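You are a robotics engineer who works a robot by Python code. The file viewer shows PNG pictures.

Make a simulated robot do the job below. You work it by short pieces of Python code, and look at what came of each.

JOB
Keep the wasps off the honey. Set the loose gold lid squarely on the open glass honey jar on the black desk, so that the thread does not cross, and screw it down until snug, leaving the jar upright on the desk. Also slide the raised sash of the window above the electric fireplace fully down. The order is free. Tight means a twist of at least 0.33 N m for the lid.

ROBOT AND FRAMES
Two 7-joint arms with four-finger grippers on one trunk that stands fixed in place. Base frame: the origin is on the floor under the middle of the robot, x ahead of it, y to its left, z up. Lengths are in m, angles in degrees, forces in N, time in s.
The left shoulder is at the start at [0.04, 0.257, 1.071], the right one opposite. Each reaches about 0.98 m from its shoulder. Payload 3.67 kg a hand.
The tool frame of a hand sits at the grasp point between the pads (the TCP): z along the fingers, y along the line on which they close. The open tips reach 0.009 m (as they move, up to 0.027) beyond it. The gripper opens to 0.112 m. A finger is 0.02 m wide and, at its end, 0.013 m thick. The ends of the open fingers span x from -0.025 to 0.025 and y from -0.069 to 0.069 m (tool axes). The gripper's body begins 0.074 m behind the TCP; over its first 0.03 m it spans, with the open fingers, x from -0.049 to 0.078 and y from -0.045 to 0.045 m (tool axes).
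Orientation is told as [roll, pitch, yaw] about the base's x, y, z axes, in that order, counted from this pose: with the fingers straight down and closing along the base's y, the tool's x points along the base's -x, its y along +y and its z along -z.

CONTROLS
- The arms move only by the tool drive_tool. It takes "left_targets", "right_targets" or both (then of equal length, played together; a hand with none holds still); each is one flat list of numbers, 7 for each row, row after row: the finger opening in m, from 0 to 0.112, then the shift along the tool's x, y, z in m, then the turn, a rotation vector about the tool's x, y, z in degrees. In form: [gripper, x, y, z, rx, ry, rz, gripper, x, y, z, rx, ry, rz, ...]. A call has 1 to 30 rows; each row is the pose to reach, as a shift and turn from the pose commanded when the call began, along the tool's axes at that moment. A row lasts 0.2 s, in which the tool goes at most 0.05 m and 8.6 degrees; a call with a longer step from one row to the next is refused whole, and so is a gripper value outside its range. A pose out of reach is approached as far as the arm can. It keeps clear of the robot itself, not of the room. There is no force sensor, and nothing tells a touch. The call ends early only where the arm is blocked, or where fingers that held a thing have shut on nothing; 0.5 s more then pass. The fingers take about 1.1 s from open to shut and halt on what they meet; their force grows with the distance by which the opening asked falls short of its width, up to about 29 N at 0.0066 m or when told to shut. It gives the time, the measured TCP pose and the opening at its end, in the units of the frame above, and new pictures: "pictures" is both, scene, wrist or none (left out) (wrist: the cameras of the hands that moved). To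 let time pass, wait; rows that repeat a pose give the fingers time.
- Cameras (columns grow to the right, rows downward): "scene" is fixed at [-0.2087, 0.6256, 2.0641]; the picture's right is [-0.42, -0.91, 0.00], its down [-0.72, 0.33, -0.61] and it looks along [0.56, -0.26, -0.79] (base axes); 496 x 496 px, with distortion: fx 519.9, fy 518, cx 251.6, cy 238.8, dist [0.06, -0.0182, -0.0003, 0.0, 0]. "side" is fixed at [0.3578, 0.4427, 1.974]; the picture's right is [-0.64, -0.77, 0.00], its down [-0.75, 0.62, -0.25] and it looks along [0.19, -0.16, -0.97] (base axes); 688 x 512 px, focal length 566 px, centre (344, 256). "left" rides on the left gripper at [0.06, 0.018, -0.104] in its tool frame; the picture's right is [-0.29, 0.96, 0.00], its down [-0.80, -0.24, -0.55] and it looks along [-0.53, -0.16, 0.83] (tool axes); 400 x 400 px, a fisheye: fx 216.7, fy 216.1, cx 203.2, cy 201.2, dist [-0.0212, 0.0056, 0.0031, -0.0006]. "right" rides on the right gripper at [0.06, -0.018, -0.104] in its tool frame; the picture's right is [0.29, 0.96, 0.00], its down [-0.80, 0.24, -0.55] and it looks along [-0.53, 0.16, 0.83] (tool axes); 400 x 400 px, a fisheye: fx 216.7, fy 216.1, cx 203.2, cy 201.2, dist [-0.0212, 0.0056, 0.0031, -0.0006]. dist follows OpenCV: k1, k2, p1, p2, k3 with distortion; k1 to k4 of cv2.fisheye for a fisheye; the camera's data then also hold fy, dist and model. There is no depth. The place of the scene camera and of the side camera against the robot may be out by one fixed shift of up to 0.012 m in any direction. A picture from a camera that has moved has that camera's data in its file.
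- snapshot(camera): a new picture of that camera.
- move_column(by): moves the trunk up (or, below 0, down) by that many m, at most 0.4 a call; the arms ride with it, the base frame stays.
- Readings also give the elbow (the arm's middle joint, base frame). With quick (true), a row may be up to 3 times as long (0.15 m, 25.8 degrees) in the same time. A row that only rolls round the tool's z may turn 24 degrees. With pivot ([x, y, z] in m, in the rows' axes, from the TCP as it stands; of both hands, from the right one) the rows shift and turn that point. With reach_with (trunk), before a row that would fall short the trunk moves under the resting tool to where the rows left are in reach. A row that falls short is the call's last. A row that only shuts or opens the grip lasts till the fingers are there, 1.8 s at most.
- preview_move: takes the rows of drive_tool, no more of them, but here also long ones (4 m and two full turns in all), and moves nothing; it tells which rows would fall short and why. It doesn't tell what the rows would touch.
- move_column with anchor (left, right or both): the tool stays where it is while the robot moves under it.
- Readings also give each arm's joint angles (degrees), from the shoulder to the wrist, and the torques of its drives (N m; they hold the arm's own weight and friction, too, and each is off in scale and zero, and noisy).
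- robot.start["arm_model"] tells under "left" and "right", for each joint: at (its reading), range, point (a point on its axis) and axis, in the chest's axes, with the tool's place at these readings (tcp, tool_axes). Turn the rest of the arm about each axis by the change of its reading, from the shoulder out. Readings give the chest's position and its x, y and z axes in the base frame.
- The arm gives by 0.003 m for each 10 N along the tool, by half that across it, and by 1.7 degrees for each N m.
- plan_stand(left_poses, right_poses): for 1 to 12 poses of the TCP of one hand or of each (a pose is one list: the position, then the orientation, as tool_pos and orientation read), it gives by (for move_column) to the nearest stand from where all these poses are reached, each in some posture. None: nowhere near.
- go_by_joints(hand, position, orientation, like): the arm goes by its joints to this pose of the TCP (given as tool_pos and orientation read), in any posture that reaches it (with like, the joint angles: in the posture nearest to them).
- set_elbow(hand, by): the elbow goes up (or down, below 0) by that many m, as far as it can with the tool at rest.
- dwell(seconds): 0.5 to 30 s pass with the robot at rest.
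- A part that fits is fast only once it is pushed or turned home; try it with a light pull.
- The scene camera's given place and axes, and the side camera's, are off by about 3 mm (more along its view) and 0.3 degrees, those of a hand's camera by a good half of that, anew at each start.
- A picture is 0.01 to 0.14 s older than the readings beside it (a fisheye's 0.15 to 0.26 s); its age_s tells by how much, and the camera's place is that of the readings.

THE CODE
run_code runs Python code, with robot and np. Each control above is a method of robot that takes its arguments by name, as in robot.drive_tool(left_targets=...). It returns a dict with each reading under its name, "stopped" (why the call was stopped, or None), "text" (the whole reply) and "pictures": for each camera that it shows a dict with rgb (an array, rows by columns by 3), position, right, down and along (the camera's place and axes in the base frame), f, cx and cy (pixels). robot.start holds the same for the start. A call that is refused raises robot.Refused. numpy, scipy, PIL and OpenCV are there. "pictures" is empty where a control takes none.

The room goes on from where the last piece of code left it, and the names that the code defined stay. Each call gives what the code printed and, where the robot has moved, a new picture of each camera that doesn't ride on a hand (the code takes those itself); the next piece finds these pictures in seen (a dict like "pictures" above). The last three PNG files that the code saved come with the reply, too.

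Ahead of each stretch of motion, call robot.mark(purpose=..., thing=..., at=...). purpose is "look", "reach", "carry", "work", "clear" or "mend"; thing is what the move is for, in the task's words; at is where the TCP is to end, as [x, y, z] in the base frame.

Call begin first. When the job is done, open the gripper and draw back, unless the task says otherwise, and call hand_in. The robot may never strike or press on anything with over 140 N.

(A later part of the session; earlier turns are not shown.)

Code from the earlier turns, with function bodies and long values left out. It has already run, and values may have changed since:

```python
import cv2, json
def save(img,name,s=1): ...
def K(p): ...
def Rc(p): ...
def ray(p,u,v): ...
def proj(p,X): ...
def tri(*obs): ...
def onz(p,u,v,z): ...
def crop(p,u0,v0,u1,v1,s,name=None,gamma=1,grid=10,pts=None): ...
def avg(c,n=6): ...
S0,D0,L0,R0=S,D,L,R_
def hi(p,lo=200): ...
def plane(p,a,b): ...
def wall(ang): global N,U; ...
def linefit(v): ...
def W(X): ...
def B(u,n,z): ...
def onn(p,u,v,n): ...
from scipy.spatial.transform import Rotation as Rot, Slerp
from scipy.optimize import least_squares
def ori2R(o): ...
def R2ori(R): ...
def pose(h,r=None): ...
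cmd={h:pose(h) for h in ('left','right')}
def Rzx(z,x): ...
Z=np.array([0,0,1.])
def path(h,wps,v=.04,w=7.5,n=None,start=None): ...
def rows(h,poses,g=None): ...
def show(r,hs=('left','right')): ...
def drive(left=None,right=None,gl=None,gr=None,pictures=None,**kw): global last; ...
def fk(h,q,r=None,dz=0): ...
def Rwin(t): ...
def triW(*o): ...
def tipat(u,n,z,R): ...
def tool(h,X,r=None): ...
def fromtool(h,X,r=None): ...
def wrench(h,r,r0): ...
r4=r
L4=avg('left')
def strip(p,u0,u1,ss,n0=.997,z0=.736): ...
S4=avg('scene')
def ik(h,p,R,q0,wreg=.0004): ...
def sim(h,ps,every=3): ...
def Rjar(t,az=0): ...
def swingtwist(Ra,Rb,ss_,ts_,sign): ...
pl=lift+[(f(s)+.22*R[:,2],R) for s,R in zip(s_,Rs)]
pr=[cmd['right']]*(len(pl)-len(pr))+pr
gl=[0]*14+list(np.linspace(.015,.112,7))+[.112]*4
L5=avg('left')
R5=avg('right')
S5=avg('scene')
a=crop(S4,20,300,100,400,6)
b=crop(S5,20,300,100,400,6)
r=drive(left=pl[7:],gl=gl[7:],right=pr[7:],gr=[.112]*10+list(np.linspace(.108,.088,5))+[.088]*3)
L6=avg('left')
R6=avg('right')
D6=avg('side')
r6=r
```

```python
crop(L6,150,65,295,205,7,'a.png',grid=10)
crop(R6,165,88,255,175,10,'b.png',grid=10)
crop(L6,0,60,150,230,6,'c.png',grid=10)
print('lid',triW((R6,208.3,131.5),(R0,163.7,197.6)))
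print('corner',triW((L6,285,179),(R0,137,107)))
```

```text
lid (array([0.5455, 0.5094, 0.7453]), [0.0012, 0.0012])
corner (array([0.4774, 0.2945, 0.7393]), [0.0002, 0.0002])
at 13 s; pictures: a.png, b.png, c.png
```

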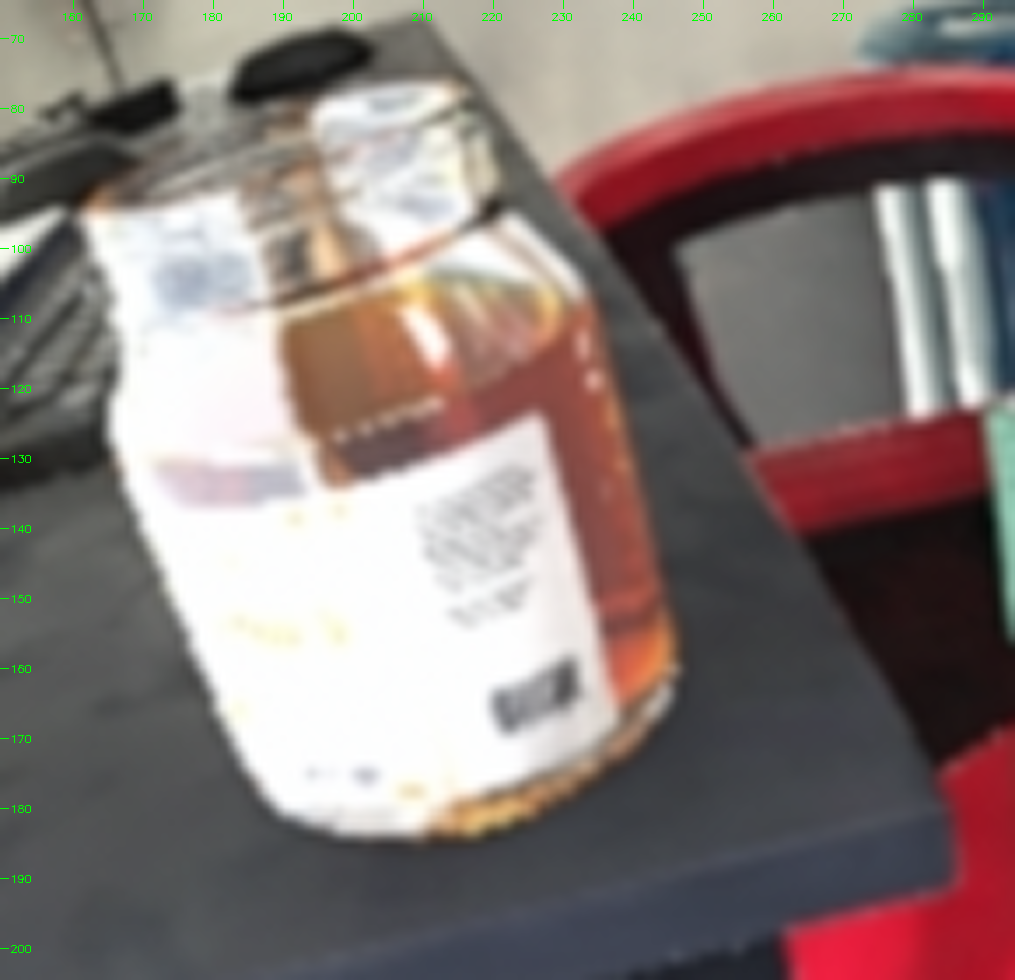

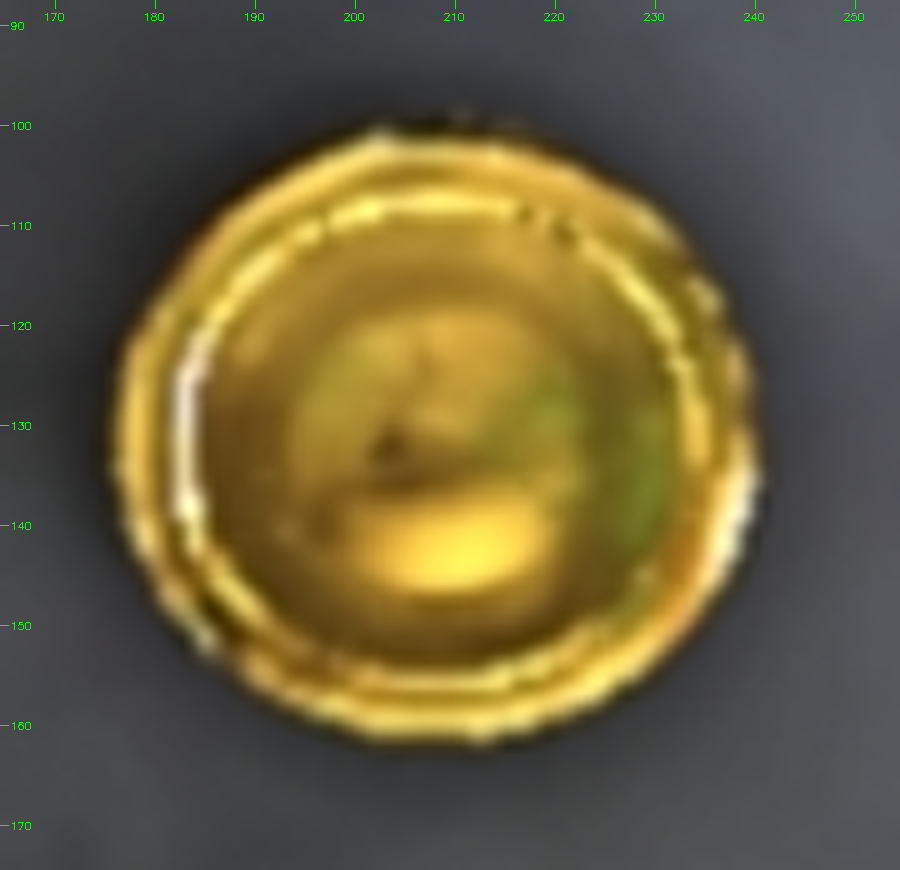

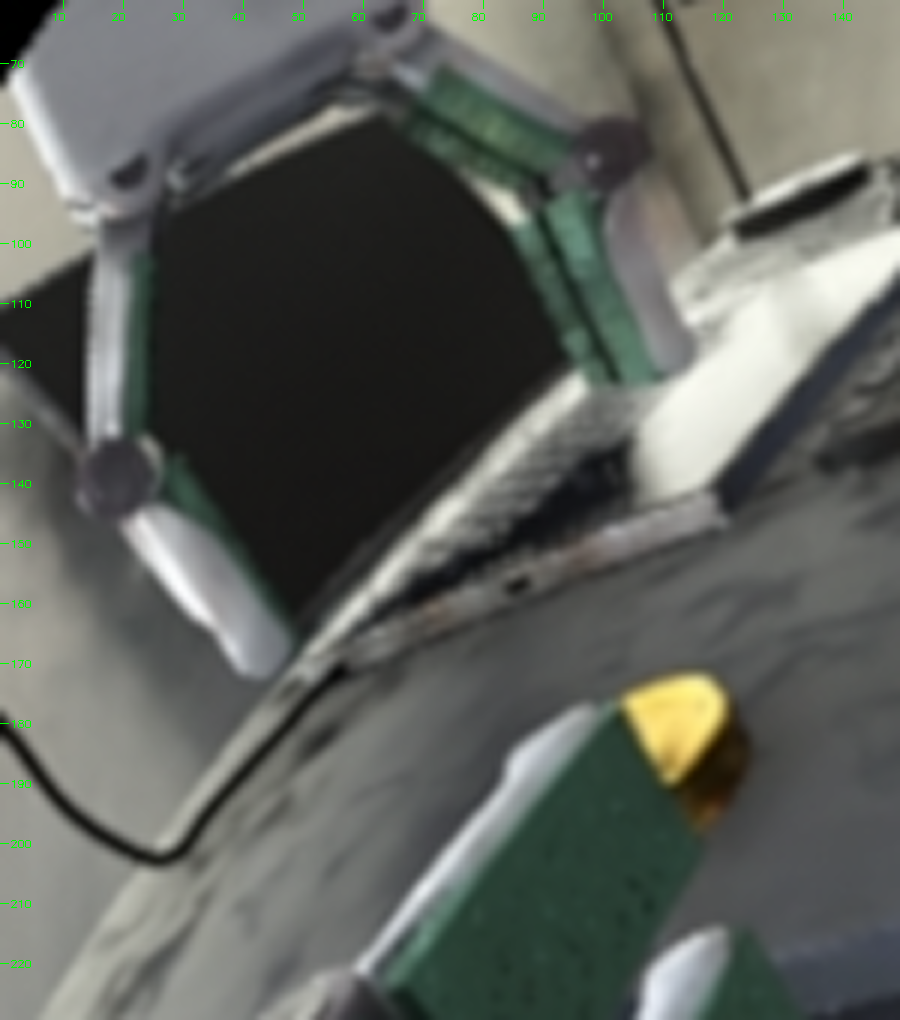

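```python
def circ(c,r,n=48,R=None):
    a=np.linspace(0,2*np.pi,n,endpoint=False);q=np.c_[r*np.cos(a),r*np.sin(a),0*a]
    return np.array(c)+(q if R is None else q@R.T)
def dcirc(p,pts,c,r,R=None):
    q=proj(p,circ(c,r,360,R)).astype(np.float32)
    return [cv2.pointPolygonTest(q,(float(a),float(b)),True) for a,b in pts]
def dsil(p,pts,c,r):
    out=[]
    for q in pts:
        o,d=ray(p,*q);n=np.cross(d,Z);n/=np.linalg.norm(n);v=np.r_[c[:2],o[2]]-o
        out.append((abs(n@v)-r)/np.linalg.norm(v)*p['f'])
    return out
lidR6=[(176,131),(177.5,122),(186,109.5),(196,103.3),(208,101.3),(220,103.5),(231,110),(237,118),(240.7,135),(238,145),(230,154.5),(220,160),(210,161.7),(198,160.5),(189,156),(180,146)]
lidL6=[(104,175),(109,172.8),(115,171.7),(119.5,173.5),(120.7,178),(117.5,184),(112,189.5)]
lidL6b=[(124.7,185),(123,191),(117.5,198)]
def f(x): return np.r_[dcirc(R6,lidR6,x[:3],x[3]),dcirc(L6,lidL6,x[:3]+N*x[5],x[3]),dcirc(L6,lidL6b,x[:3]+N*x[5]-Z*x[4],x[3]),x[5]/.004]
s=least_squares(f,[.746,-.023,.748,.029,.012,0],diff_step=1e-3,x_scale=.001);print(s.x.round(4),W(s.x[:3]),s.fun.round(1))
def lsq(f,x0,h=1e-4):
    x0=np.array(x0,float)
    return least_squares(f,x0,jac=lambda x:np.array([(f(x+h*e)-f(x-h*e))/(2*h) for e in np.eye(len(x))]).T,x_scale=.001)
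s=lsq(f,s.x);print(s.x.round(4),W(s.x[:3]),s.fun.round(1));lidfit=s.x
def ontool(h,p,q,ax,val,r=None):
    o,d=ray(p,*q);pp_,R=pose(h,r);o=(o-pp_)@R;d=d@R;return (o+d*(val-o[ax])/d[ax]).round(4)
print('cam in tool',tool('right',R6['position']),tool('left',L6['position']))
print('tips',[ontool('right',R6,q,1,y) for q,y in (((143,121.5),-.0437),((280,164),.0437),((250,221),.0437),((269,187),.0437),((265,200),.0437))])
sil=[(165,126),(169,139),(176,154),(184,172),(235.5,112),(239.5,127),(243,142),(246,155)]
for dd in (.535,.54,.545):
    s=lsq(lambda x:np.array(dsil(L6,sil,B(dd,x[0],0),x[1])),[.36,.035]);print(dd,s.x,s.fun.round(1))
crop(R6,70,0,200,60,7,'a.png');crop(D6,425,105,490,175,12,'b.png')
```

```text
[ 0.7458 -0.0218  0.7522  0.0297  0.014   0.0025] [0.5446 0.51   0.7522] [-0.1 -0.3 -0.2 -0.2  0.1  0.3  0.2  0.3 -0.2 -0.5 -0.2  0.1  0.4  0.1
  0.1  0.2 -0.5 -0.4 -0.1  0.4 -0.4 -0.4 -0.1  0.8 -0.1 -0.4  0.6]
[ 0.7458 -0.0218  0.7522  0.0297  0.014   0.0025] [0.5446 0.51   0.7522] [-0.1 -0.3 -0.2 -0.2  0.1  0.3  0.2  0.3 -0.2 -0.5 -0.2  0.1  0.4  0.1
  0.1  0.2 -0.5 -0.4 -0.2  0.4 -0.4 -0.4 -0.1  0.8 -0.1 -0.4  0.6]
cam in tool [ 0.05712079 -0.01918808 -0.10736714] [ 0.06156019  0.01692168 -0.1039    ]
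tips [array([ 0.024 , -0.0437,  0.01  ]), array([0.0209, 0.0437, 0.0151]), array([-0.0287,  0.0437,  0.0165]), array([0.0031, 0.0437, 0.0147]), array([-0.0054,  0.0437,  0.0112])]
0.535 [0.35893265 0.03688415] [-0.7  0.7  0.1 -0.1 -0.2  0.   0.   0.2]
0.54 [0.35930703 0.03774489] [-0.7  0.7  0.1 -0.1 -0.2  0.   0.   0.2]
0.545 [0.3596814  0.03860562] [-0.7  0.7  0.1 -0.1 -0.2  0.   0.   0.2]
at 13 s; pictures: a.png, b.png
```

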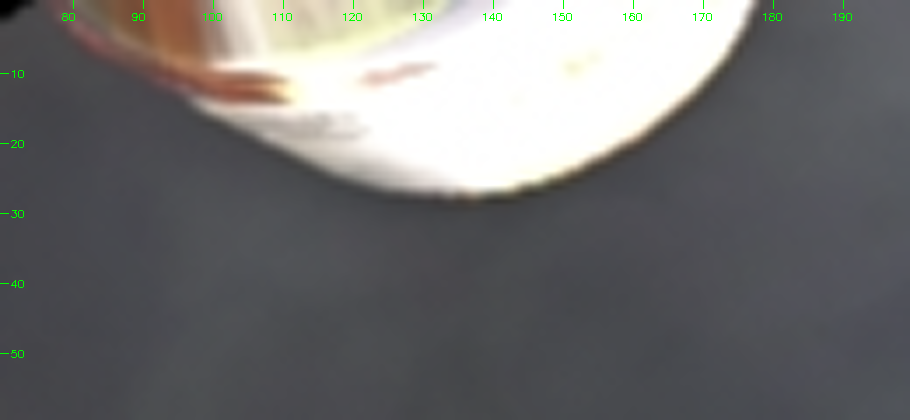

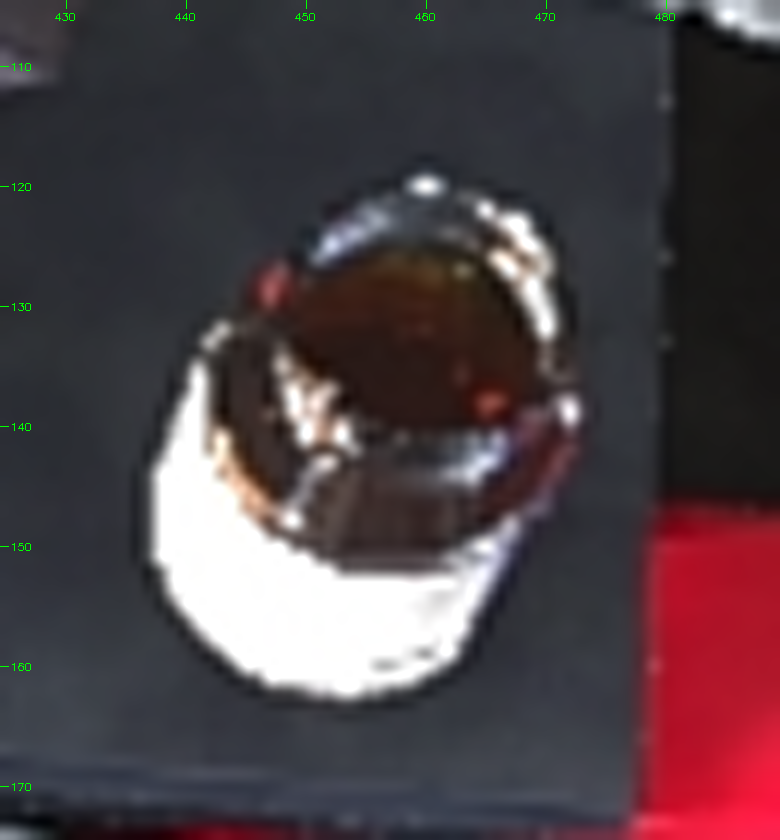

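```python
botL6=[(190,180.7),(198,183.5),(210,184.3),(220,183),(230,178),(240,171),(246,163)]
botR6=[(125,26.7),(137,27.7),(150,24.5),(162,18),(172,9),(177,1)]
botR0=[(127,129.5),(133,128.5),(140,131),(145,136.5),(147.7,144),(146,152)]
def f(x):
    c=B(x[0],x[1],.742);return np.r_[dsil(L6,sil,c,x[2]),dcirc(L6,botL6,c-Z*.002,x[2]-.002),dcirc(R6,botR6,c+B(x[3],x[4],0.002),x[2]),x[3:]/.002]
s=lsq(f,[.54,.359,.0375,0,0]);print(s.x.round(4),s.fun.round(1));jarfit=s.x
s=lsq(lambda x:np.array(dcirc(R0,botR0,B(x[0],x[1],.744),jarfit[2])),[.54,.36]);print('R0',s.x)
c=B(jarfit[0],jarfit[1],0)
def onaxis(p,q,c):
    o,d=ray(p,*q);t=((c-o)[:2]@d[:2])/(d[:2]@d[:2]);X=o+t*d;return round(float(np.cross(d/np.linalg.norm(d[:2]),X-c)[2]),4),round(float(X[2]),4)
for q in [(161,94),(217,77),(221.5,94),(167,113),(235,109),(165,126)]: print(q,onaxis(L6,q,c))
a=crop(R6,95,110,155,230,7);b=crop(R6,240,155,300,275,7);save(np.concatenate([a,b],1),'a.png')
a=crop(R0,70,110,130,230,7);b=crop(R0,260,165,320,285,7);save(np.concatenate([a,b],1),'b.png')
```

```text
[ 0.5308  0.3585  0.0362  0.0007 -0.0018] [-0.7  0.8  0.2 -0.1 -0.4 -0.1 -0.1  0.  -0.7  0.3  0.1 -0.5  0.5  0.3
 -1.   0.3 -0.2 -0.   0.2  0.2  0.2  0.4 -0.9]
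R0 [0.53281886 0.35753887]
(161, 94) (0.0274, 0.8376)
(217, 77) (-0.0277, 0.8365)
(221.5, 94) (-0.0272, 0.8187)
(167, 113) (0.0289, 0.8174)
(235, 109) (-0.0361, 0.8005)
(165, 126) (0.0355, 0.8058)
at 13 s; pictures: a.png, b.png
```

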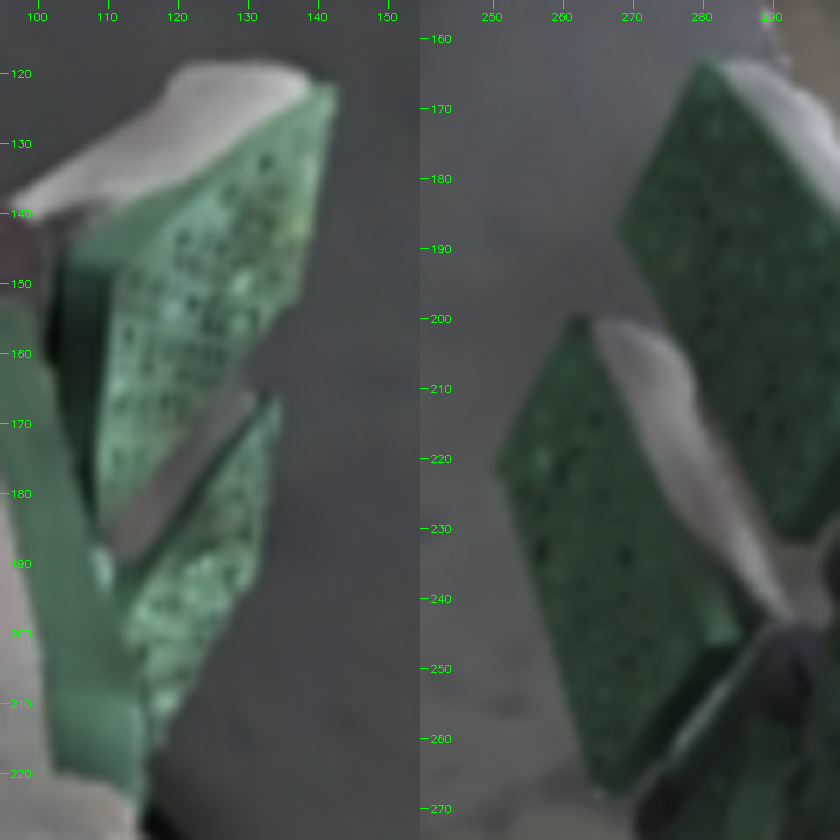

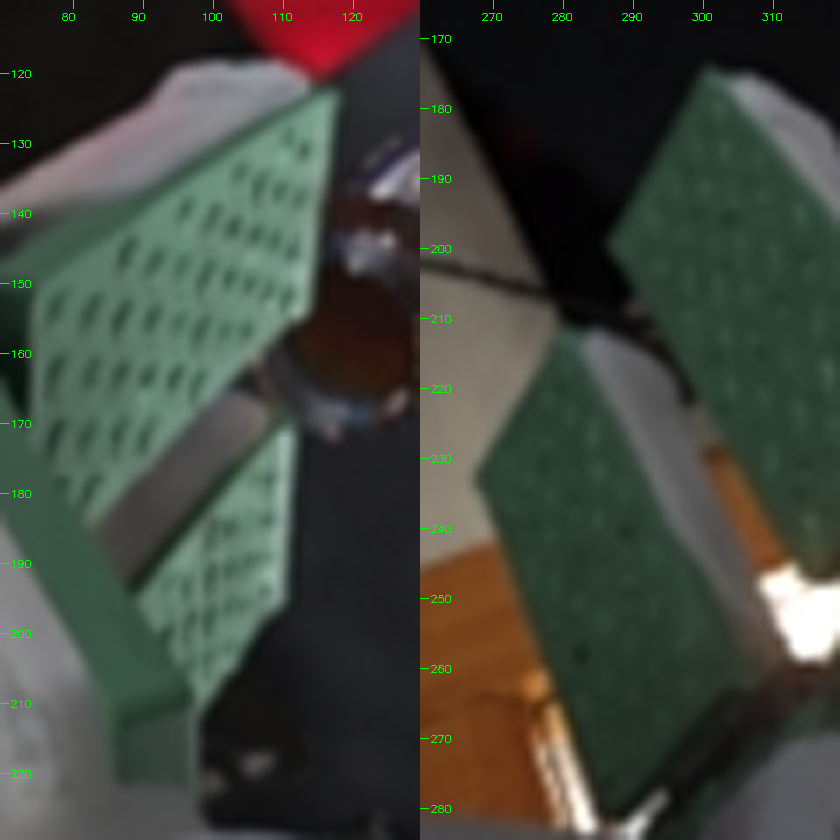

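```python
def toolcam(h,p,dp=(0,0,0),dr=(0,0,0)):
    sg=1 if h=='left' else -1
    pos=np.array([.06,.018*sg,-.104]);az=np.array([.06,.018*sg,0]);az/=np.linalg.norm(az)
    t=np.radians(33.6);al=-az*np.sin(t)+Z*np.cos(t);dn=-az*np.cos(t)-Z*np.sin(t);rt=np.cross(dn,al)
    M=Rot.from_rotvec(dr).as_matrix()
    q=dict(p);q.update(position=pos+dp,right=M@rt,down=M@dn,along=M@al);return q
for h,p,rr in (('right',R0,robot.start),('right',R6,r6),('left',L0,robot.start),('left',L6,r6),('left',L4,r4)):
    print(h,tool(h,p['position'],rr).round(4),Rot.from_matrix((pose(h,rr)[1].T@Rc(p))@Rc(toolcam(h,p)).T).as_rotvec(degrees=True).round(2))
c6=[(143,121.7),(137.3,152.3),(135,166),(131,192),(280.3,163.3),(267.6,187.5),(261.5,199.3),(250,221.3)]
c0=[(118.2,122.3),(114,154),(112.3,169),(110.5,195.5),(300.5,173.7),(286.3,199.3),(279.7,211),(267.3,233)]
def corners(g,z,a=.025,b=.005): return np.array([[x,y*g/2,z] for y in (-1,1) for x in (a,b,-b,-a)])
def f(x):
    c=toolcam('right',R6,x[:3],x[3:6])
    return np.r_[((proj(c,corners(.0873+x[10],x[6],x[8],x[9]))-c6)/.4).ravel(),((proj(c,corners(.1119+x[10],x[7],x[8],x[9]))-c0)/.4).ravel(),x[:3]/.002,x[3:6]/.003,(x[7]-.009)/.001,x[10]/.001]
s=lsq(f,[0,0,0,0,0,0,.018,.009,.025,.005,0]);print(s.x.round(4),s.fun.round(1));calR=s.x[:6]
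a=crop(L6,85,165,150,285,7);b=crop(L6,280,110,345,230,7);save(np.concatenate([a,b],1),'a.png')
cR=toolcam('right',R6,calR[:3],calR[3:])
for rr in (.029,.0295,.030):
    s=lsq(lambda x:np.array(dcirc(cR,lidR6,x,rr)),[0,0,.086]);print(rr,s.x.round(4),fromtool('right',s.x).round(4))
```

```text
right [ 0.0587 -0.019  -0.1033] [-0.12  0.04 -0.11]
right [ 0.0571 -0.0192 -0.1074] [-0.22  0.03 -0.07]
left [ 0.0601  0.0174 -0.1033] [ 0.08 -0.24  0.04]
left [ 0.0616  0.0169 -0.1039] [-0.07  0.    0.08]
left [ 0.0592  0.019  -0.1048] [-0.08 -0.03  0.02]
[ 0.0004 -0.0001 -0.0007 -0.0008 -0.0003 -0.0005  0.0186  0.0092  0.0251
  0.005   0.001 ] [-0.   1.4 -0.1  0.7 -0.1  1.5  0.8  0.3 -0.8 -3.  -0.3  0.5 -0.1  0.5
  0.3 -0.5  0.1 -1.3 -0.3 -0.3  0.2 -1.  -0.3 -0.9  0.   1.1  0.8  0.9
  0.5  0.9 -0.4 -0.9  0.2 -0.  -0.3 -0.3 -0.1 -0.2  0.2  1. ]
0.029 [0.0119 0.0016 0.0841] [ 0.7415 -0.0219  0.7542]
0.0295 [0.011  0.0019 0.0874] [ 0.7423 -0.0215  0.7509]
0.03 [0.0102 0.0023 0.0906] [ 0.7431 -0.0212  0.7477]
at 13 s; pictures: a.png
```

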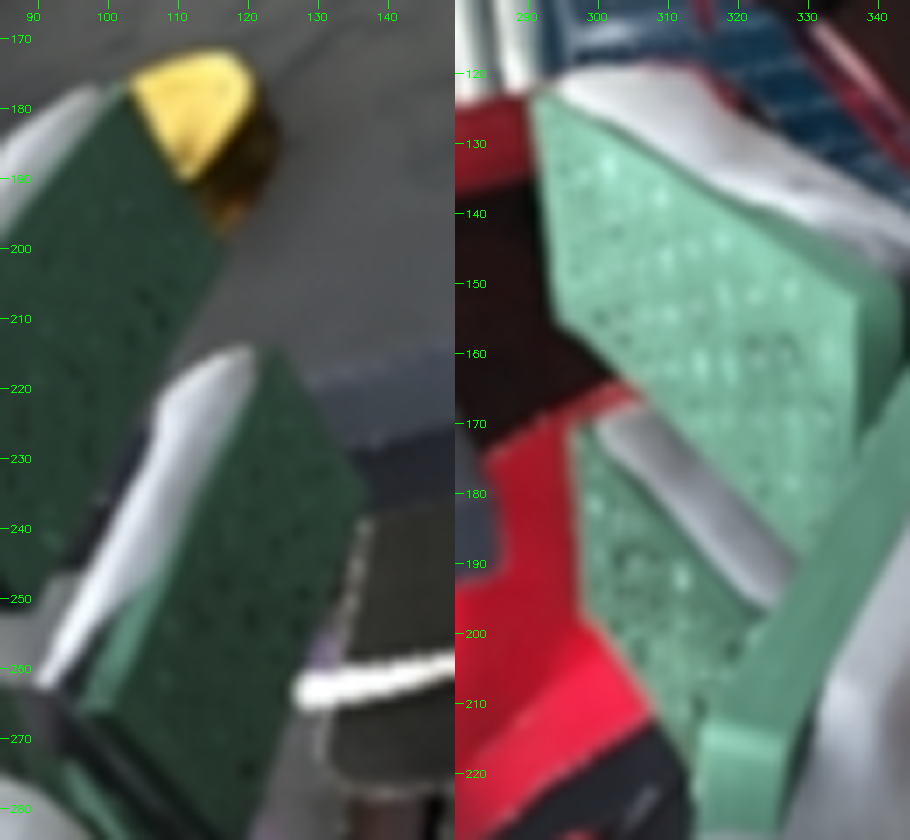

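```python
cl=[(102.3,176),(116.8,201.5),(123.5,213.5),(137.5,235.3),(290.5,122.5),(294,155),(295.7,170.5),(297.5,197.5)]
def f(x):
    c=toolcam('left',L6,x[:3],x[3:6])
    return np.r_[((proj(c,corners(.1129,.0092,.0251,.005))-cl)/.4).ravel(),x[:3]/.002,x[3:6]/.003]
s=lsq(f,np.zeros(6));print(s.x.round(4),s.fun.round(1));calL=s.x
tgt=np.array([.7415,-.0222,.770]);Rl=ori2R([0,0,0])
pr=path('right',[(tgt+[.001,0,.03],Rl),(tgt,Rl)],v=.025)
robot.mark(purpose='reach',thing='gold lid',at=list(map(float,tgt)))
r=drive(right=pr,gr=.088);r7=r
L7=avg('left');R7=avg('right')
crop(L7,40,100,190,250,6,'a.png',grid=10)
crop(R7,130,90,290,230,6,'b.png',grid=10)
print(tool('right',R7['position']),tool('left',L7['position']),r['left_tool_pos'])
```

```text
[-0.0004  0.0002  0.0032  0.0004 -0.0007 -0.0019] [ 0.6 -0.7  0.2  0.8  0.8  0.5 -1.2 -0.1 -1.1 -0.7  0.8  0.7  0.1 -0.4
 -0.1 -0.1 -0.2  0.1  1.6  0.1 -0.2 -0.6]
t 15.2 stopped None chest [0.0059, 0.0009, 1.0694]
right pos [ 0.7389 -0.023   0.7702] W [0.5405 0.5043 0.7702] ori [-0.1, 0.0, 0.1] gap 0.0873 
  err mm(W) [-1.3 -2.4  0.2] rot(tool) [ 0.1 -0.  -0.1] 
  q [85.3, 0.1, -94.4, 34.9, -89.1, 83.5, -145.1] tq [21.4, -0.49, 11.79, -0.26, 0.11, -0.1, 0.11] elbow [0.3912, -0.2238, 1.0407]
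[ 0.05853115 -0.01797918 -0.10386878] [ 0.06157046  0.01713618 -0.10373023] [0.5487, -0.0375, 0.796]
at 15 s; pictures: scene, side, a.png, b.png
```

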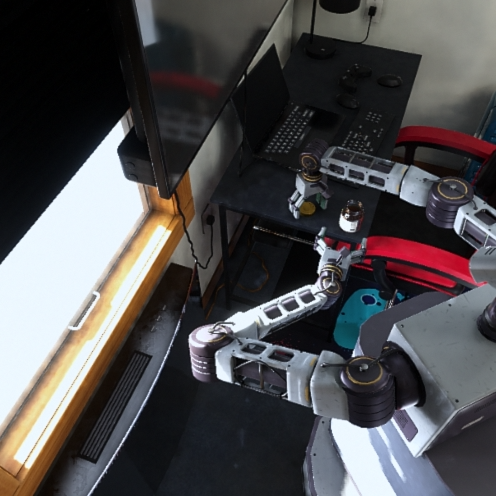

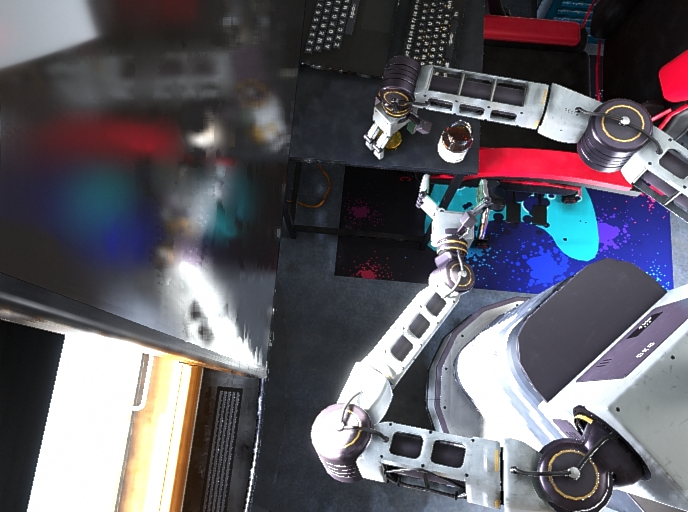

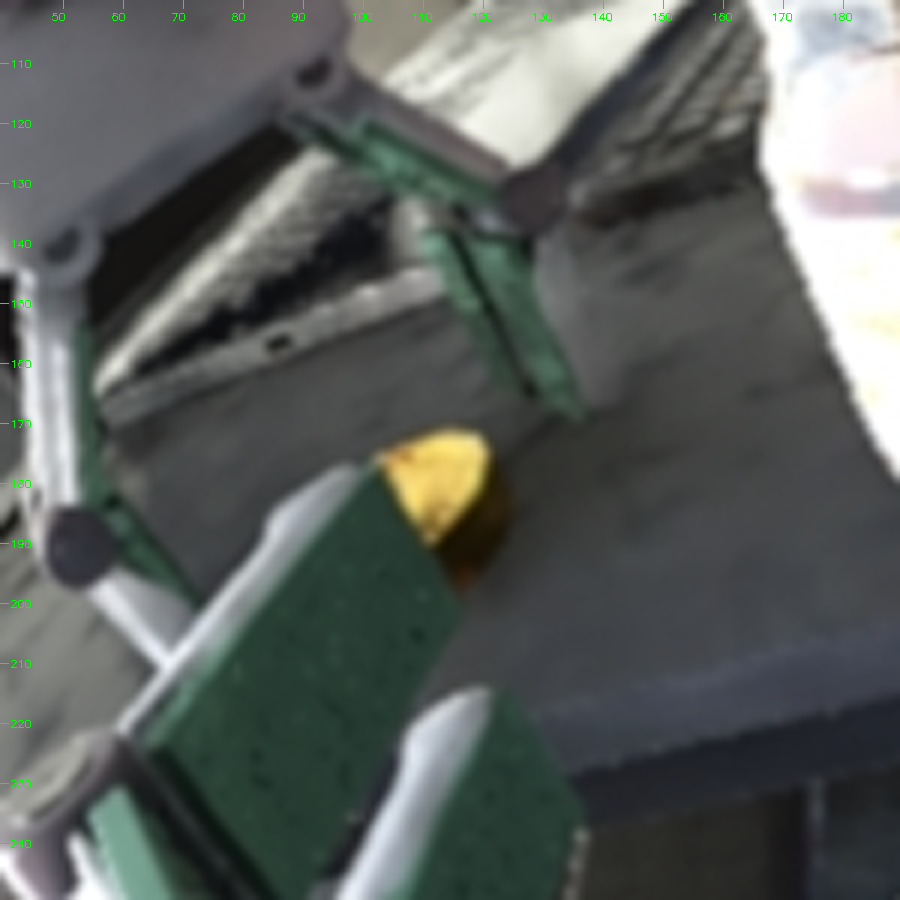

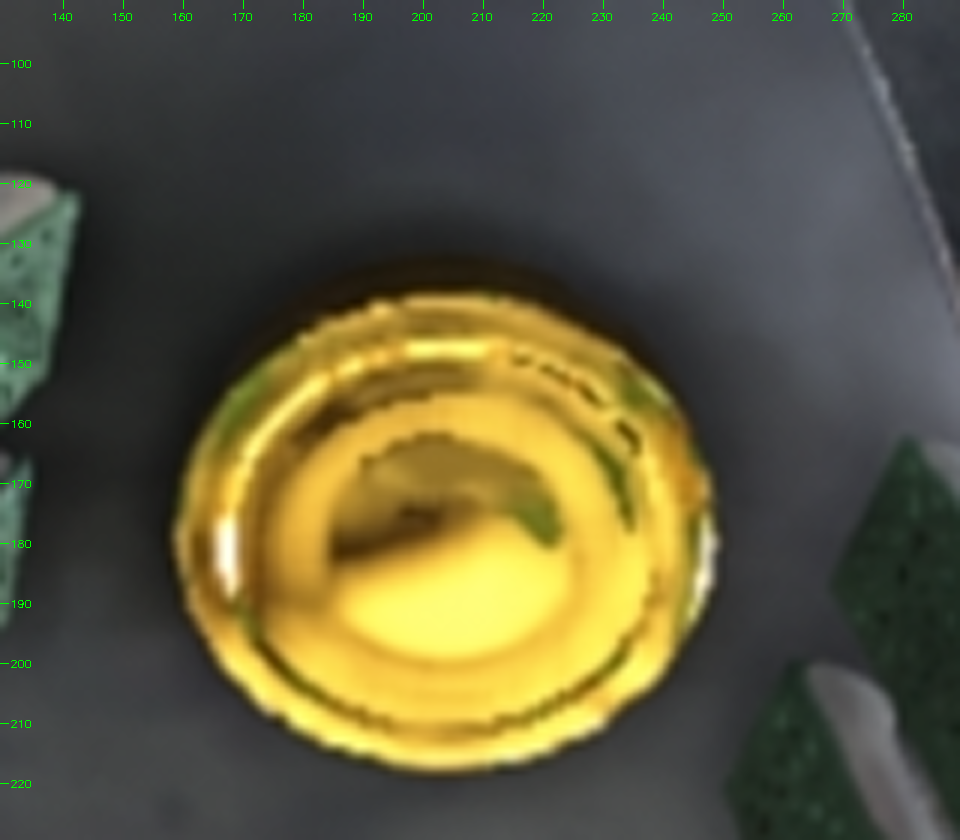

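```python
lidR7=[(158.3,180),(160.5,167),(168,154),(179,145.5),(192,139.7),(205,138),(220,140.5),(235,149),(244,160),(249.3,180),(245,195),(237,205.5),(222,215),(205,218),(188,215.5),(172,207),(161,193)]
for rr in (.0285,.029,.0295,.030):
    a=lsq(lambda x:np.array(dcirc(cR,lidR6,x,rr)),[0,0,.086]).x
    s=lsq(lambda x:np.array(dcirc(cR,lidR7,x,rr)),[0,0,.02]);print(rr,s.x.round(4),(a-s.x).round(4),np.abs(s.fun).max().round(1))
print('moved',R7['position']-R6['position'],np.array(r7['right_tool_pos'])-r6['right_tool_pos'])
def wcam(h,p,r):
    cal=calL if h=='left' else calR
    q=toolcam(h,p,cal[:3],cal[3:]);pp_,R=pose(h,r)
    q.update(position=pp_+R@q['position'],right=R@q['right'],down=R@q['down'],along=R@q['along']);return q
for p,rr in ((L6,r6),(L7,r7)):
    print(proj(wcam('left',p,rr),fromtool('right',corners(.0883,.0186),rr)).round(1).tolist())
Lw=wcam('left',L7,r7)
x=lsq(lambda x:np.array(dcirc(cR,lidR7,x,.029)),[0,0,.02]).x
crop(L7,90,140,160,210,12,'a.png',gamma=.7,pts=proj(Lw,fromtool('right',np.r_[corners(.0883,.0186),circ(x,.029),circ(x+[0,0,.014],.029)])))
```

```text
0.0285 [-0.0012  0.001   0.0137] [0.0139 0.0003 0.0672] 0.6
0.029 [-0.0023  0.0013  0.0158] [0.0142 0.0003 0.0683] 0.6
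0.0295 [-0.0033  0.0016  0.0179] [0.0144 0.0003 0.0695] 0.6
0.03 [-0.0044  0.002   0.0199] [0.0146 0.0003 0.0707] 0.6
moved [-0.0162  0.0015 -0.0717] [-0.0146  0.0003 -0.0681]
[[108.9, 123.5], [103.8, 123.7], [101.4, 123.8], [97.2, 123.9], [49.7, 167.1], [48.3, 164.5], [47.7, 163.4], [46.7, 161.2]]
[[137.0, 169.8], [130.2, 167.1], [127.1, 165.9], [121.4, 163.7], [83.8, 214.5], [79.8, 209.0], [78.1, 206.5], [74.9, 202.0]]
at 15 s; pictures: a.png
```

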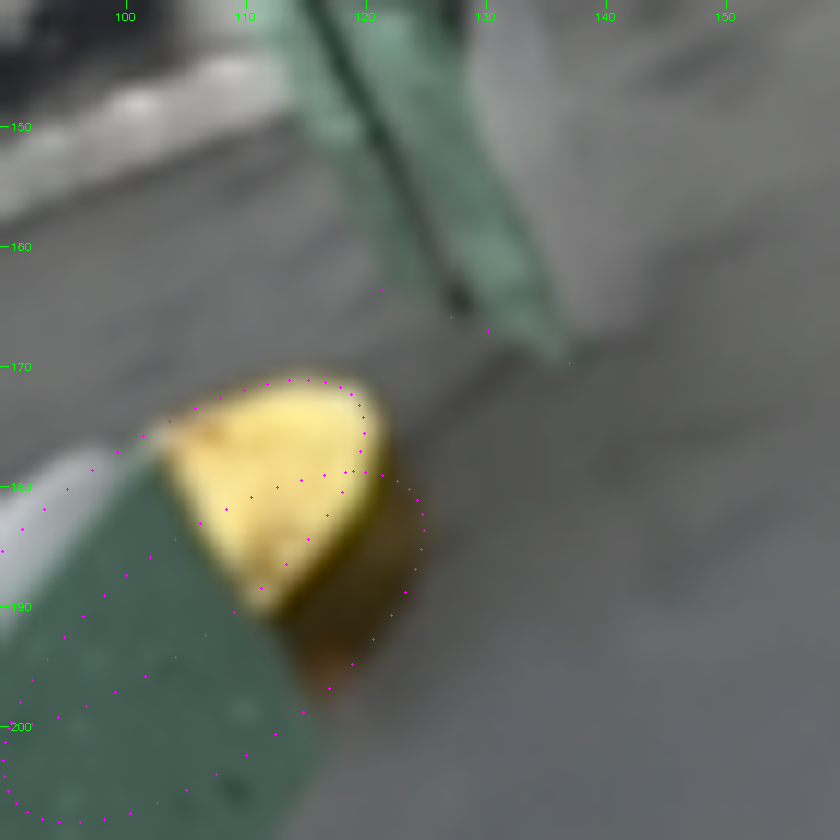

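```python
tgt=cmd['right'][0]+[.0018,.001,-.0025]
robot.mark(purpose='reach',thing='gold lid',at=list(map(float,tgt)))
r=drive(right=[(tgt,Rl)]*3,gr=[.074,.062,0]);r8=r
L8=avg('left');R8=avg('right')
crop(L8,60,130,170,230,8,'a.png',grid=10,gamma=.7)
crop(R8,130,100,290,240,6,'b.png',grid=10,pts=proj(cR,circ([0,0,.0133],.029)))
```

```text
t 16.9 stopped None chest [0.0058, 0.0012, 1.0694]
right pos [ 0.7406 -0.0214  0.7687] W [0.5406 0.5067 0.7687] ori [-0.1, 0.1, 0.1] gap 0.0583 
  err mm(W) [-1.8 -2.   1.2] rot(tool) [ 0.1  0.1 -0.1] 
  q [85.1, -1.3, -94.4, 32.4, -89.0, 83.5, -146.3] tq [20.55, -0.23, 10.47, 0.96, 0.17, -0.14, 0.22] elbow [0.3909, -0.2154, 1.0367]
at 17 s; pictures: scene, side, a.png, b.png
```

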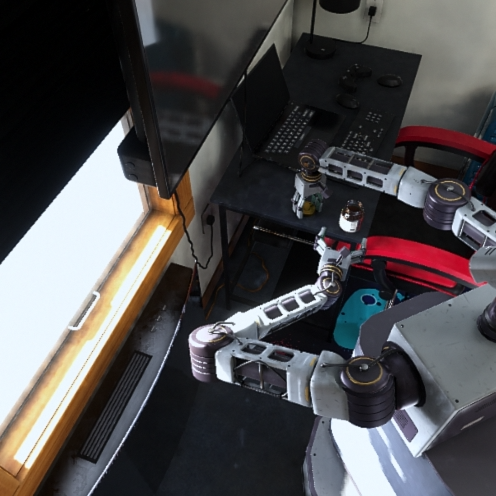

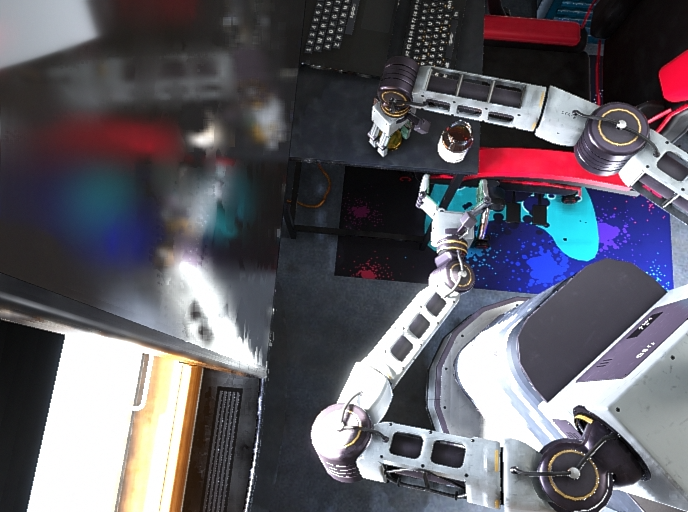

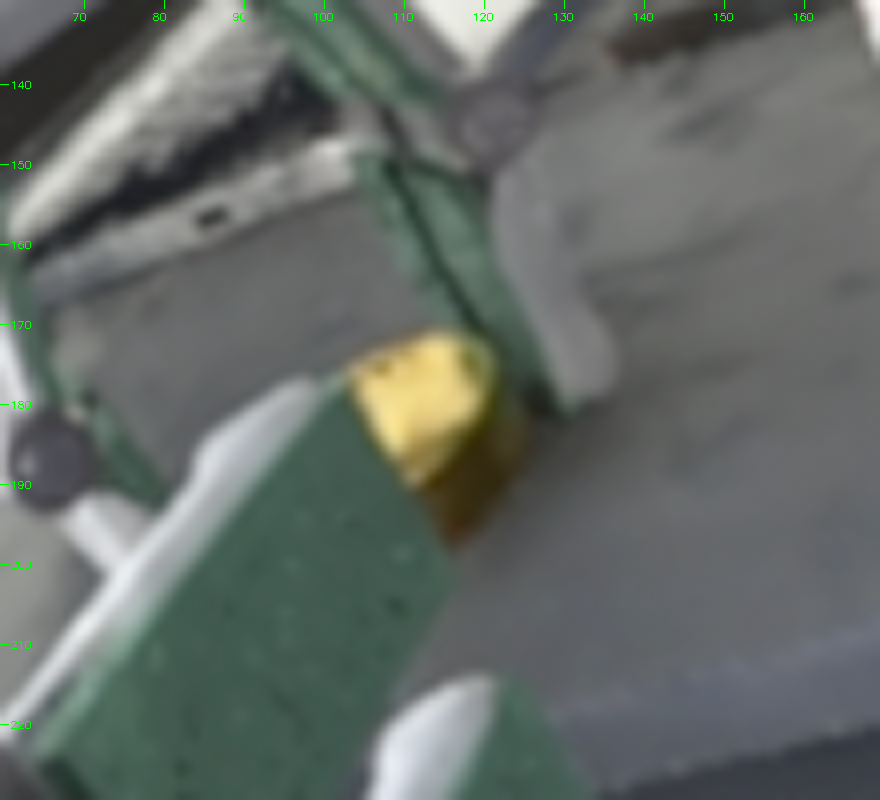

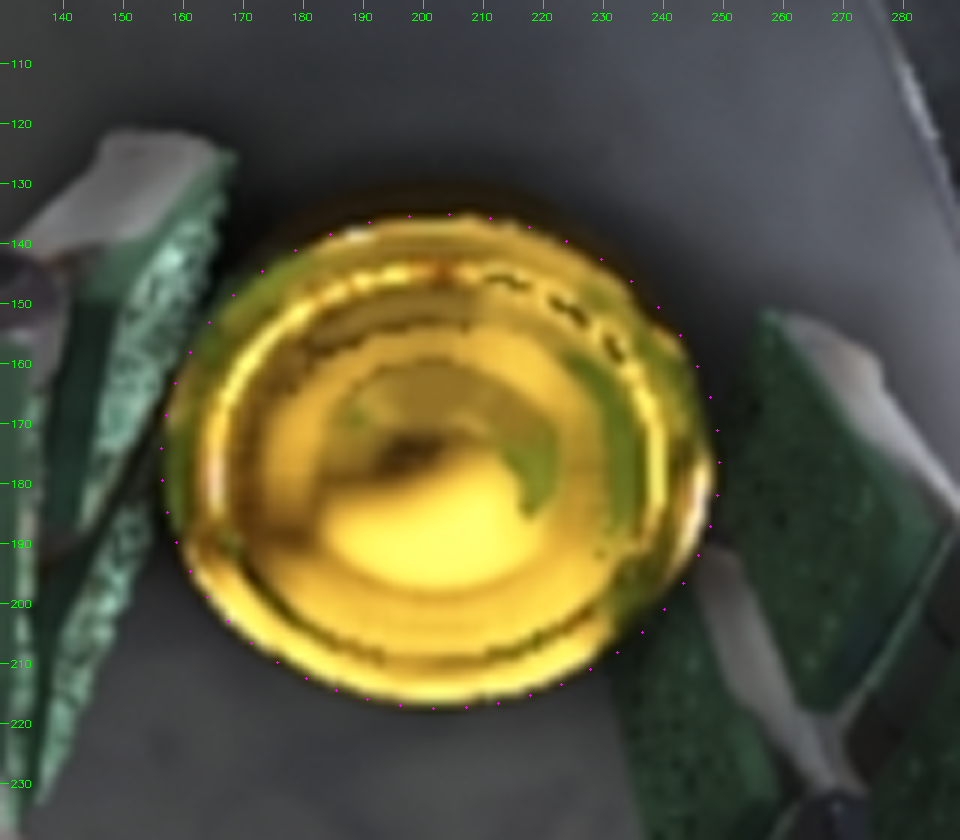

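```python
Lw=wcam('left',L6,r6);Rw6=wcam('right',R6,r6)
def f(x):
    c=B(x[0],x[1],.743);return np.r_[dsil(Lw,sil,c,x[2]),dcirc(Lw,botL6,c-Z*.002,x[2]-.002),dcirc(Rw6,botR6,c+B(x[3],x[4],0.002),x[2]),x[3:]/.002]
s=lsq(f,[.54,.359,.0375,0,0]);print(s.x.round(4));jarfit=s.x
ju,jn=jarfit[:2]
assert abs(ju-.531)<.006 and abs(jn-.3585)<.004
Rj=Rjar(3)
pl=path('left',[(B(.46,jn+.001,.781),Rjar(5)),(B(ju-.005,jn,.773),Rj)],n=7)
pl=[cmd['left']]*2+pl+[pl[-1]]*3
gl=[.112]*8+[.104,.088,.076,0]
p0=cmd['right'][0];jp=B(ju,jn,0);Rc0=ori2R([0,0,36])
pr=path('right',[(p0+[0,0,.03],Rl),(p0*[.7,.7,0]+.3*jp+[0,0,.875],ori2R([0,0,14])),(p0*[.25,.25,0]+.75*jp+[0,0,.897],ori2R([0,0,29])),(jp+[0,0,.888],Rc0)],n=10)
pr=pr+[pr[-1]]*2
t=robot.preview_move(left_targets=rows('left',pl,gl),right_targets=rows('right',pr,0))['text'];print(t)
if t.startswith('every'):
    robot.mark(purpose='carry',thing='gold lid to the honey jar, the left hand holding the jar',at=list(map(float,pr[-1][0])))
    r=drive(left=pl,gl=gl,right=pr,gr=0);r9=r
    L9=avg('left');R9=avg('right')
    crop(L9,0,0,400,400,2.5,'a.png',grid=20)
    crop(R9,0,0,400,400,2.5,'b.png',grid=20)
    print(r['text'])
```

```text
[ 5.280e-01  3.571e-01  3.530e-02  7.000e-04 -2.000e-04]
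every row is in reach
t 21.1 stopped None chest [0.0062, -0.0, 1.0694]
left pos [ 0.6223 -0.1169  0.7747] W [0.5239 0.3555 0.7747] ori [0.9, 86.9, 136.2] gap 0.0688 
  err mm(W) [ 0.9 -1.5  1.7] rot(tool) [ 0.1  -0.1  -0.05] 
  q [63.2, 28.1, -98.0, 96.2, -49.9, -31.9, -61.9] tq [20.42, -2.74, 16.04, 5.24, -0.94, -0.46, -0.1] elbow [0.3297, 0.3929, 0.9217]
right pos [ 0.6251 -0.1191  0.8889] W [0.5275 0.356  0.8889] ori [0.4, 0.0, 36.0] gap 0.0583 
  err mm(W) [-0.6 -1.1  0.9] rot(tool) [-0.4 -0.   0. ] 
  q [94.5, 32.5, -90.1, 85.2, -86.3, 92.2, -163.1] tq [18.25, 0.14, 19.58, -0.42, -0.11, -0.05, 0.2] elbow [0.3508, -0.4174, 1.0937]
clock: 21.1
left_tool_pos: [0.6223, -0.1169, 0.7747]
left_orientation: [0.9, 86.9, 136.2]
left_finger_gap: 0.0688
left_joint angles: [63.2, 28.1, -98.0, 96.2, -49.9, -31.9, -61.9]
left_joint torques: [20.42, -2.74, 16.04, 5.24, -0.94, -0.46, -0.1]
left_elbow: [0.3297, 0.3929, 0.9217]
right_tool_pos: [0.6251, -0.1191, 0.8889]
right_orientation: [0.4, 0.0, 36.0]
right_finger_gap: 0.0583
right_joint angles: [94.5, 32.5, -90.1, 85.2, -86.3, 92.2, -163.1]
right_joint torques: [18.25, 0.14, 19.58, -0.42, -0.11, -0.05, 0.2]
right_elbow: [0.3508, -0.4174, 1.0937]
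left joints allow a turn about the tool's z of: [150.0, -290.0]
right joints allow a turn about the tool's z of: [330.0, 0.0]
trunk travel left (down, up): [-0.191, 0.323]
chest position: [0.0062, -0.0, 1.0694]
chest axes: [[1.0, 0.0, -0.0054], [0.0, 1.0, 0.0003], [0.0054, -0.0003, 1.0]]
at 21 s; pictures: scene, side, a.png, b.png
```

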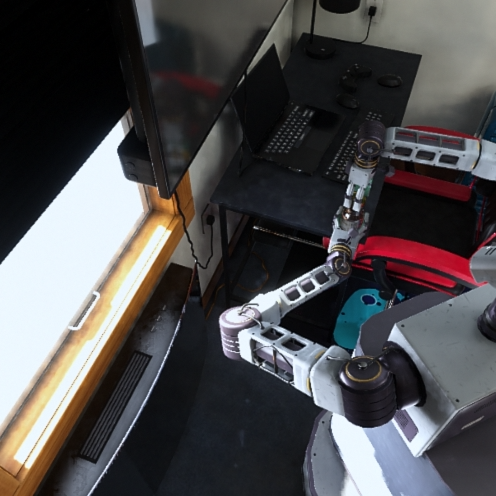

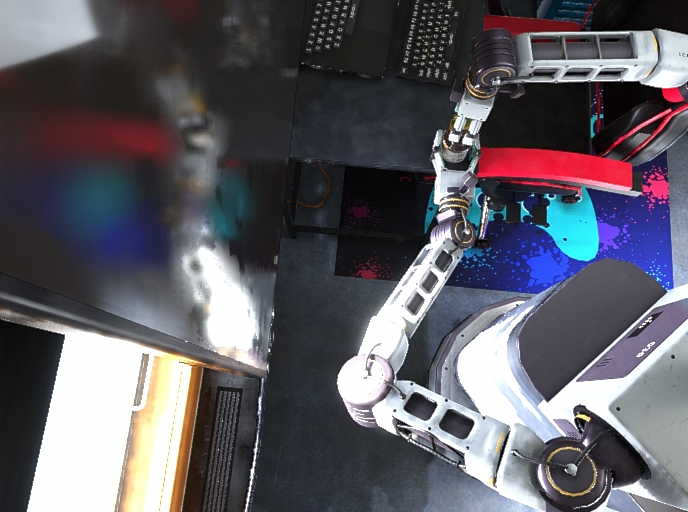

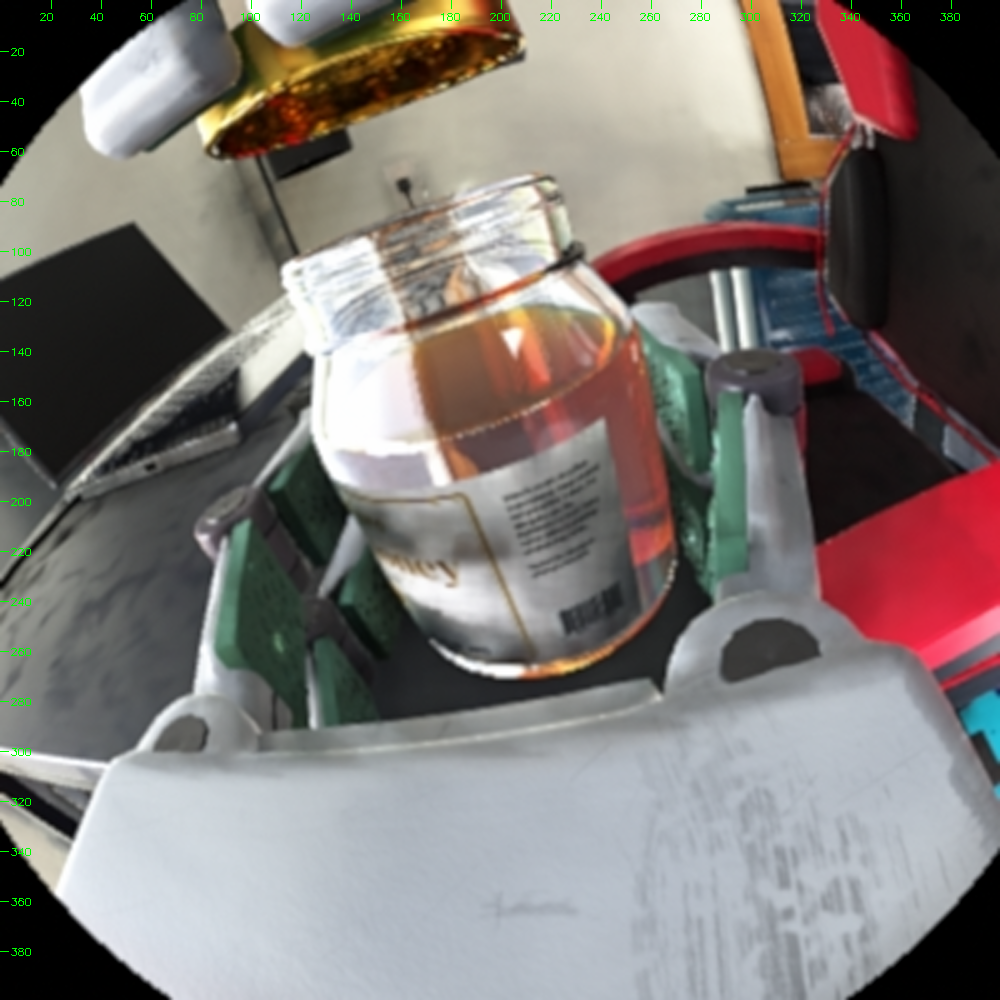

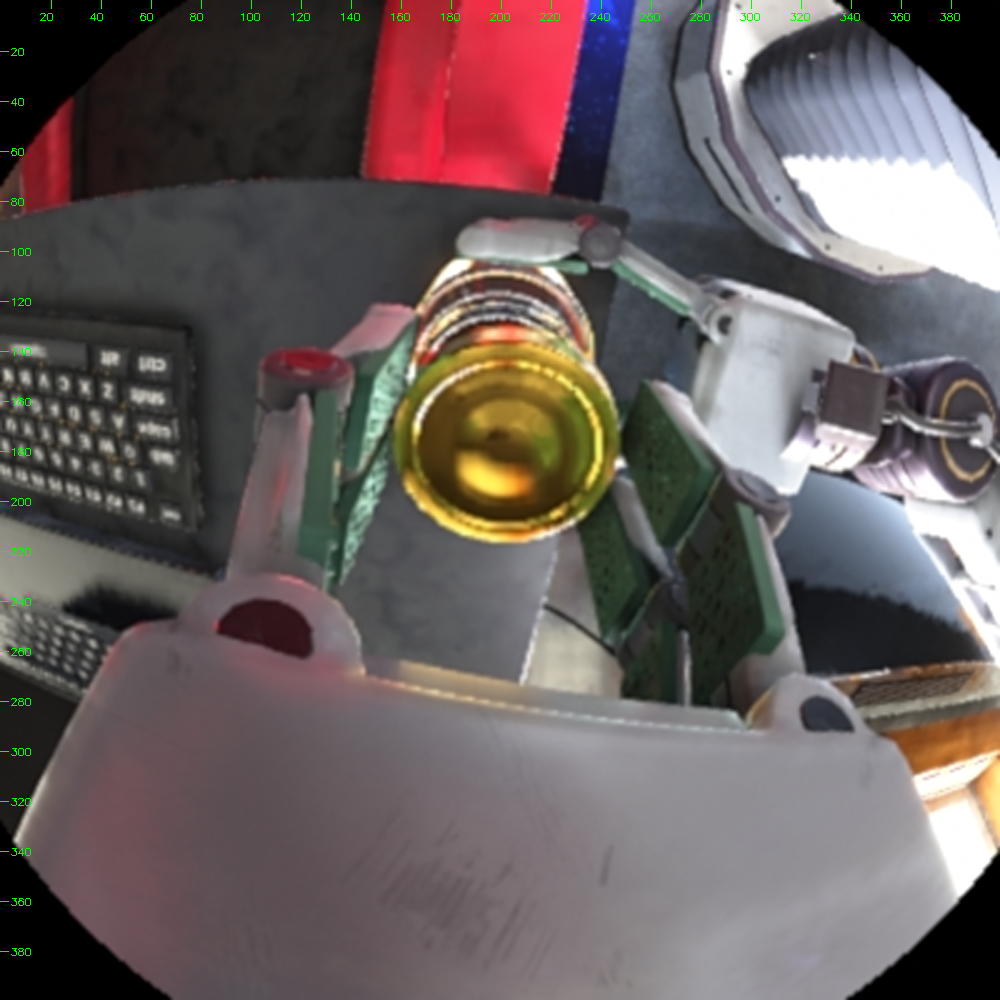

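```python
def ortho(p,c,ex,ey,hw,hh,res=.0001,name=None,gamma=1):
    a=np.arange(-hw,hw,res);b=np.arange(hh,-hh,-res);A,B_=np.meshgrid(a,b)
    X=np.array(c)+A.reshape(-1,1)*ex+B_.reshape(-1,1)*ey;q=proj(p,X).astype(np.float32)
    im=cv2.remap(p['rgb'],q[:,0].reshape(A.shape),q[:,1].reshape(A.shape),cv2.INTER_CUBIC)
    im=(255*(im/255.)**gamma).astype(np.uint8)
    for k in range(-200,201,10):
        x=int(round((k/1000+hw)/res));y=int(round((hh-k/1000)/res))
        if 0<=x<im.shape[1]: im[::4,x]=(0,255,0);cv2.putText(im,str(k),(x+2,12),0,.4,(0,0,255),1)
        if 0<=y<im.shape[0]: im[y,::4]=(0,255,0);cv2.putText(im,str(k),(2,y-2),0,.4,(0,0,255),1)
    if name: save(im,name)
    return im
Lw=wcam('left',L9,r9);Rw9=wcam('right',R9,r9);pR,RR=pose('right',r9)
print(W(Lw['position']),W(Rw9['position']))
ortho(Lw,[pR[0],pR[1],.84],-N,Z,.05,.045,name='a.png')
v=pR-Rw9['position'];v[2]=0;v/=np.linalg.norm(v);ex=np.cross(v,Z);print(W(v),W(ex))
ortho(Rw9,[pR[0],pR[1],.838],ex,v,.05,.05,name='b.png')
crop(R9,150,95,260,225,8,'c.png',pts=proj(cR,circ([0,0,.0143],.029)))
```

```text
[0.4266 0.3373 0.8397] [0.5364 0.2933 0.9934]
[-0.1405  0.9901  0.    ] [0.9901 0.1405 0.    ]
at 21 s; pictures: a.png, b.png, c.png
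```

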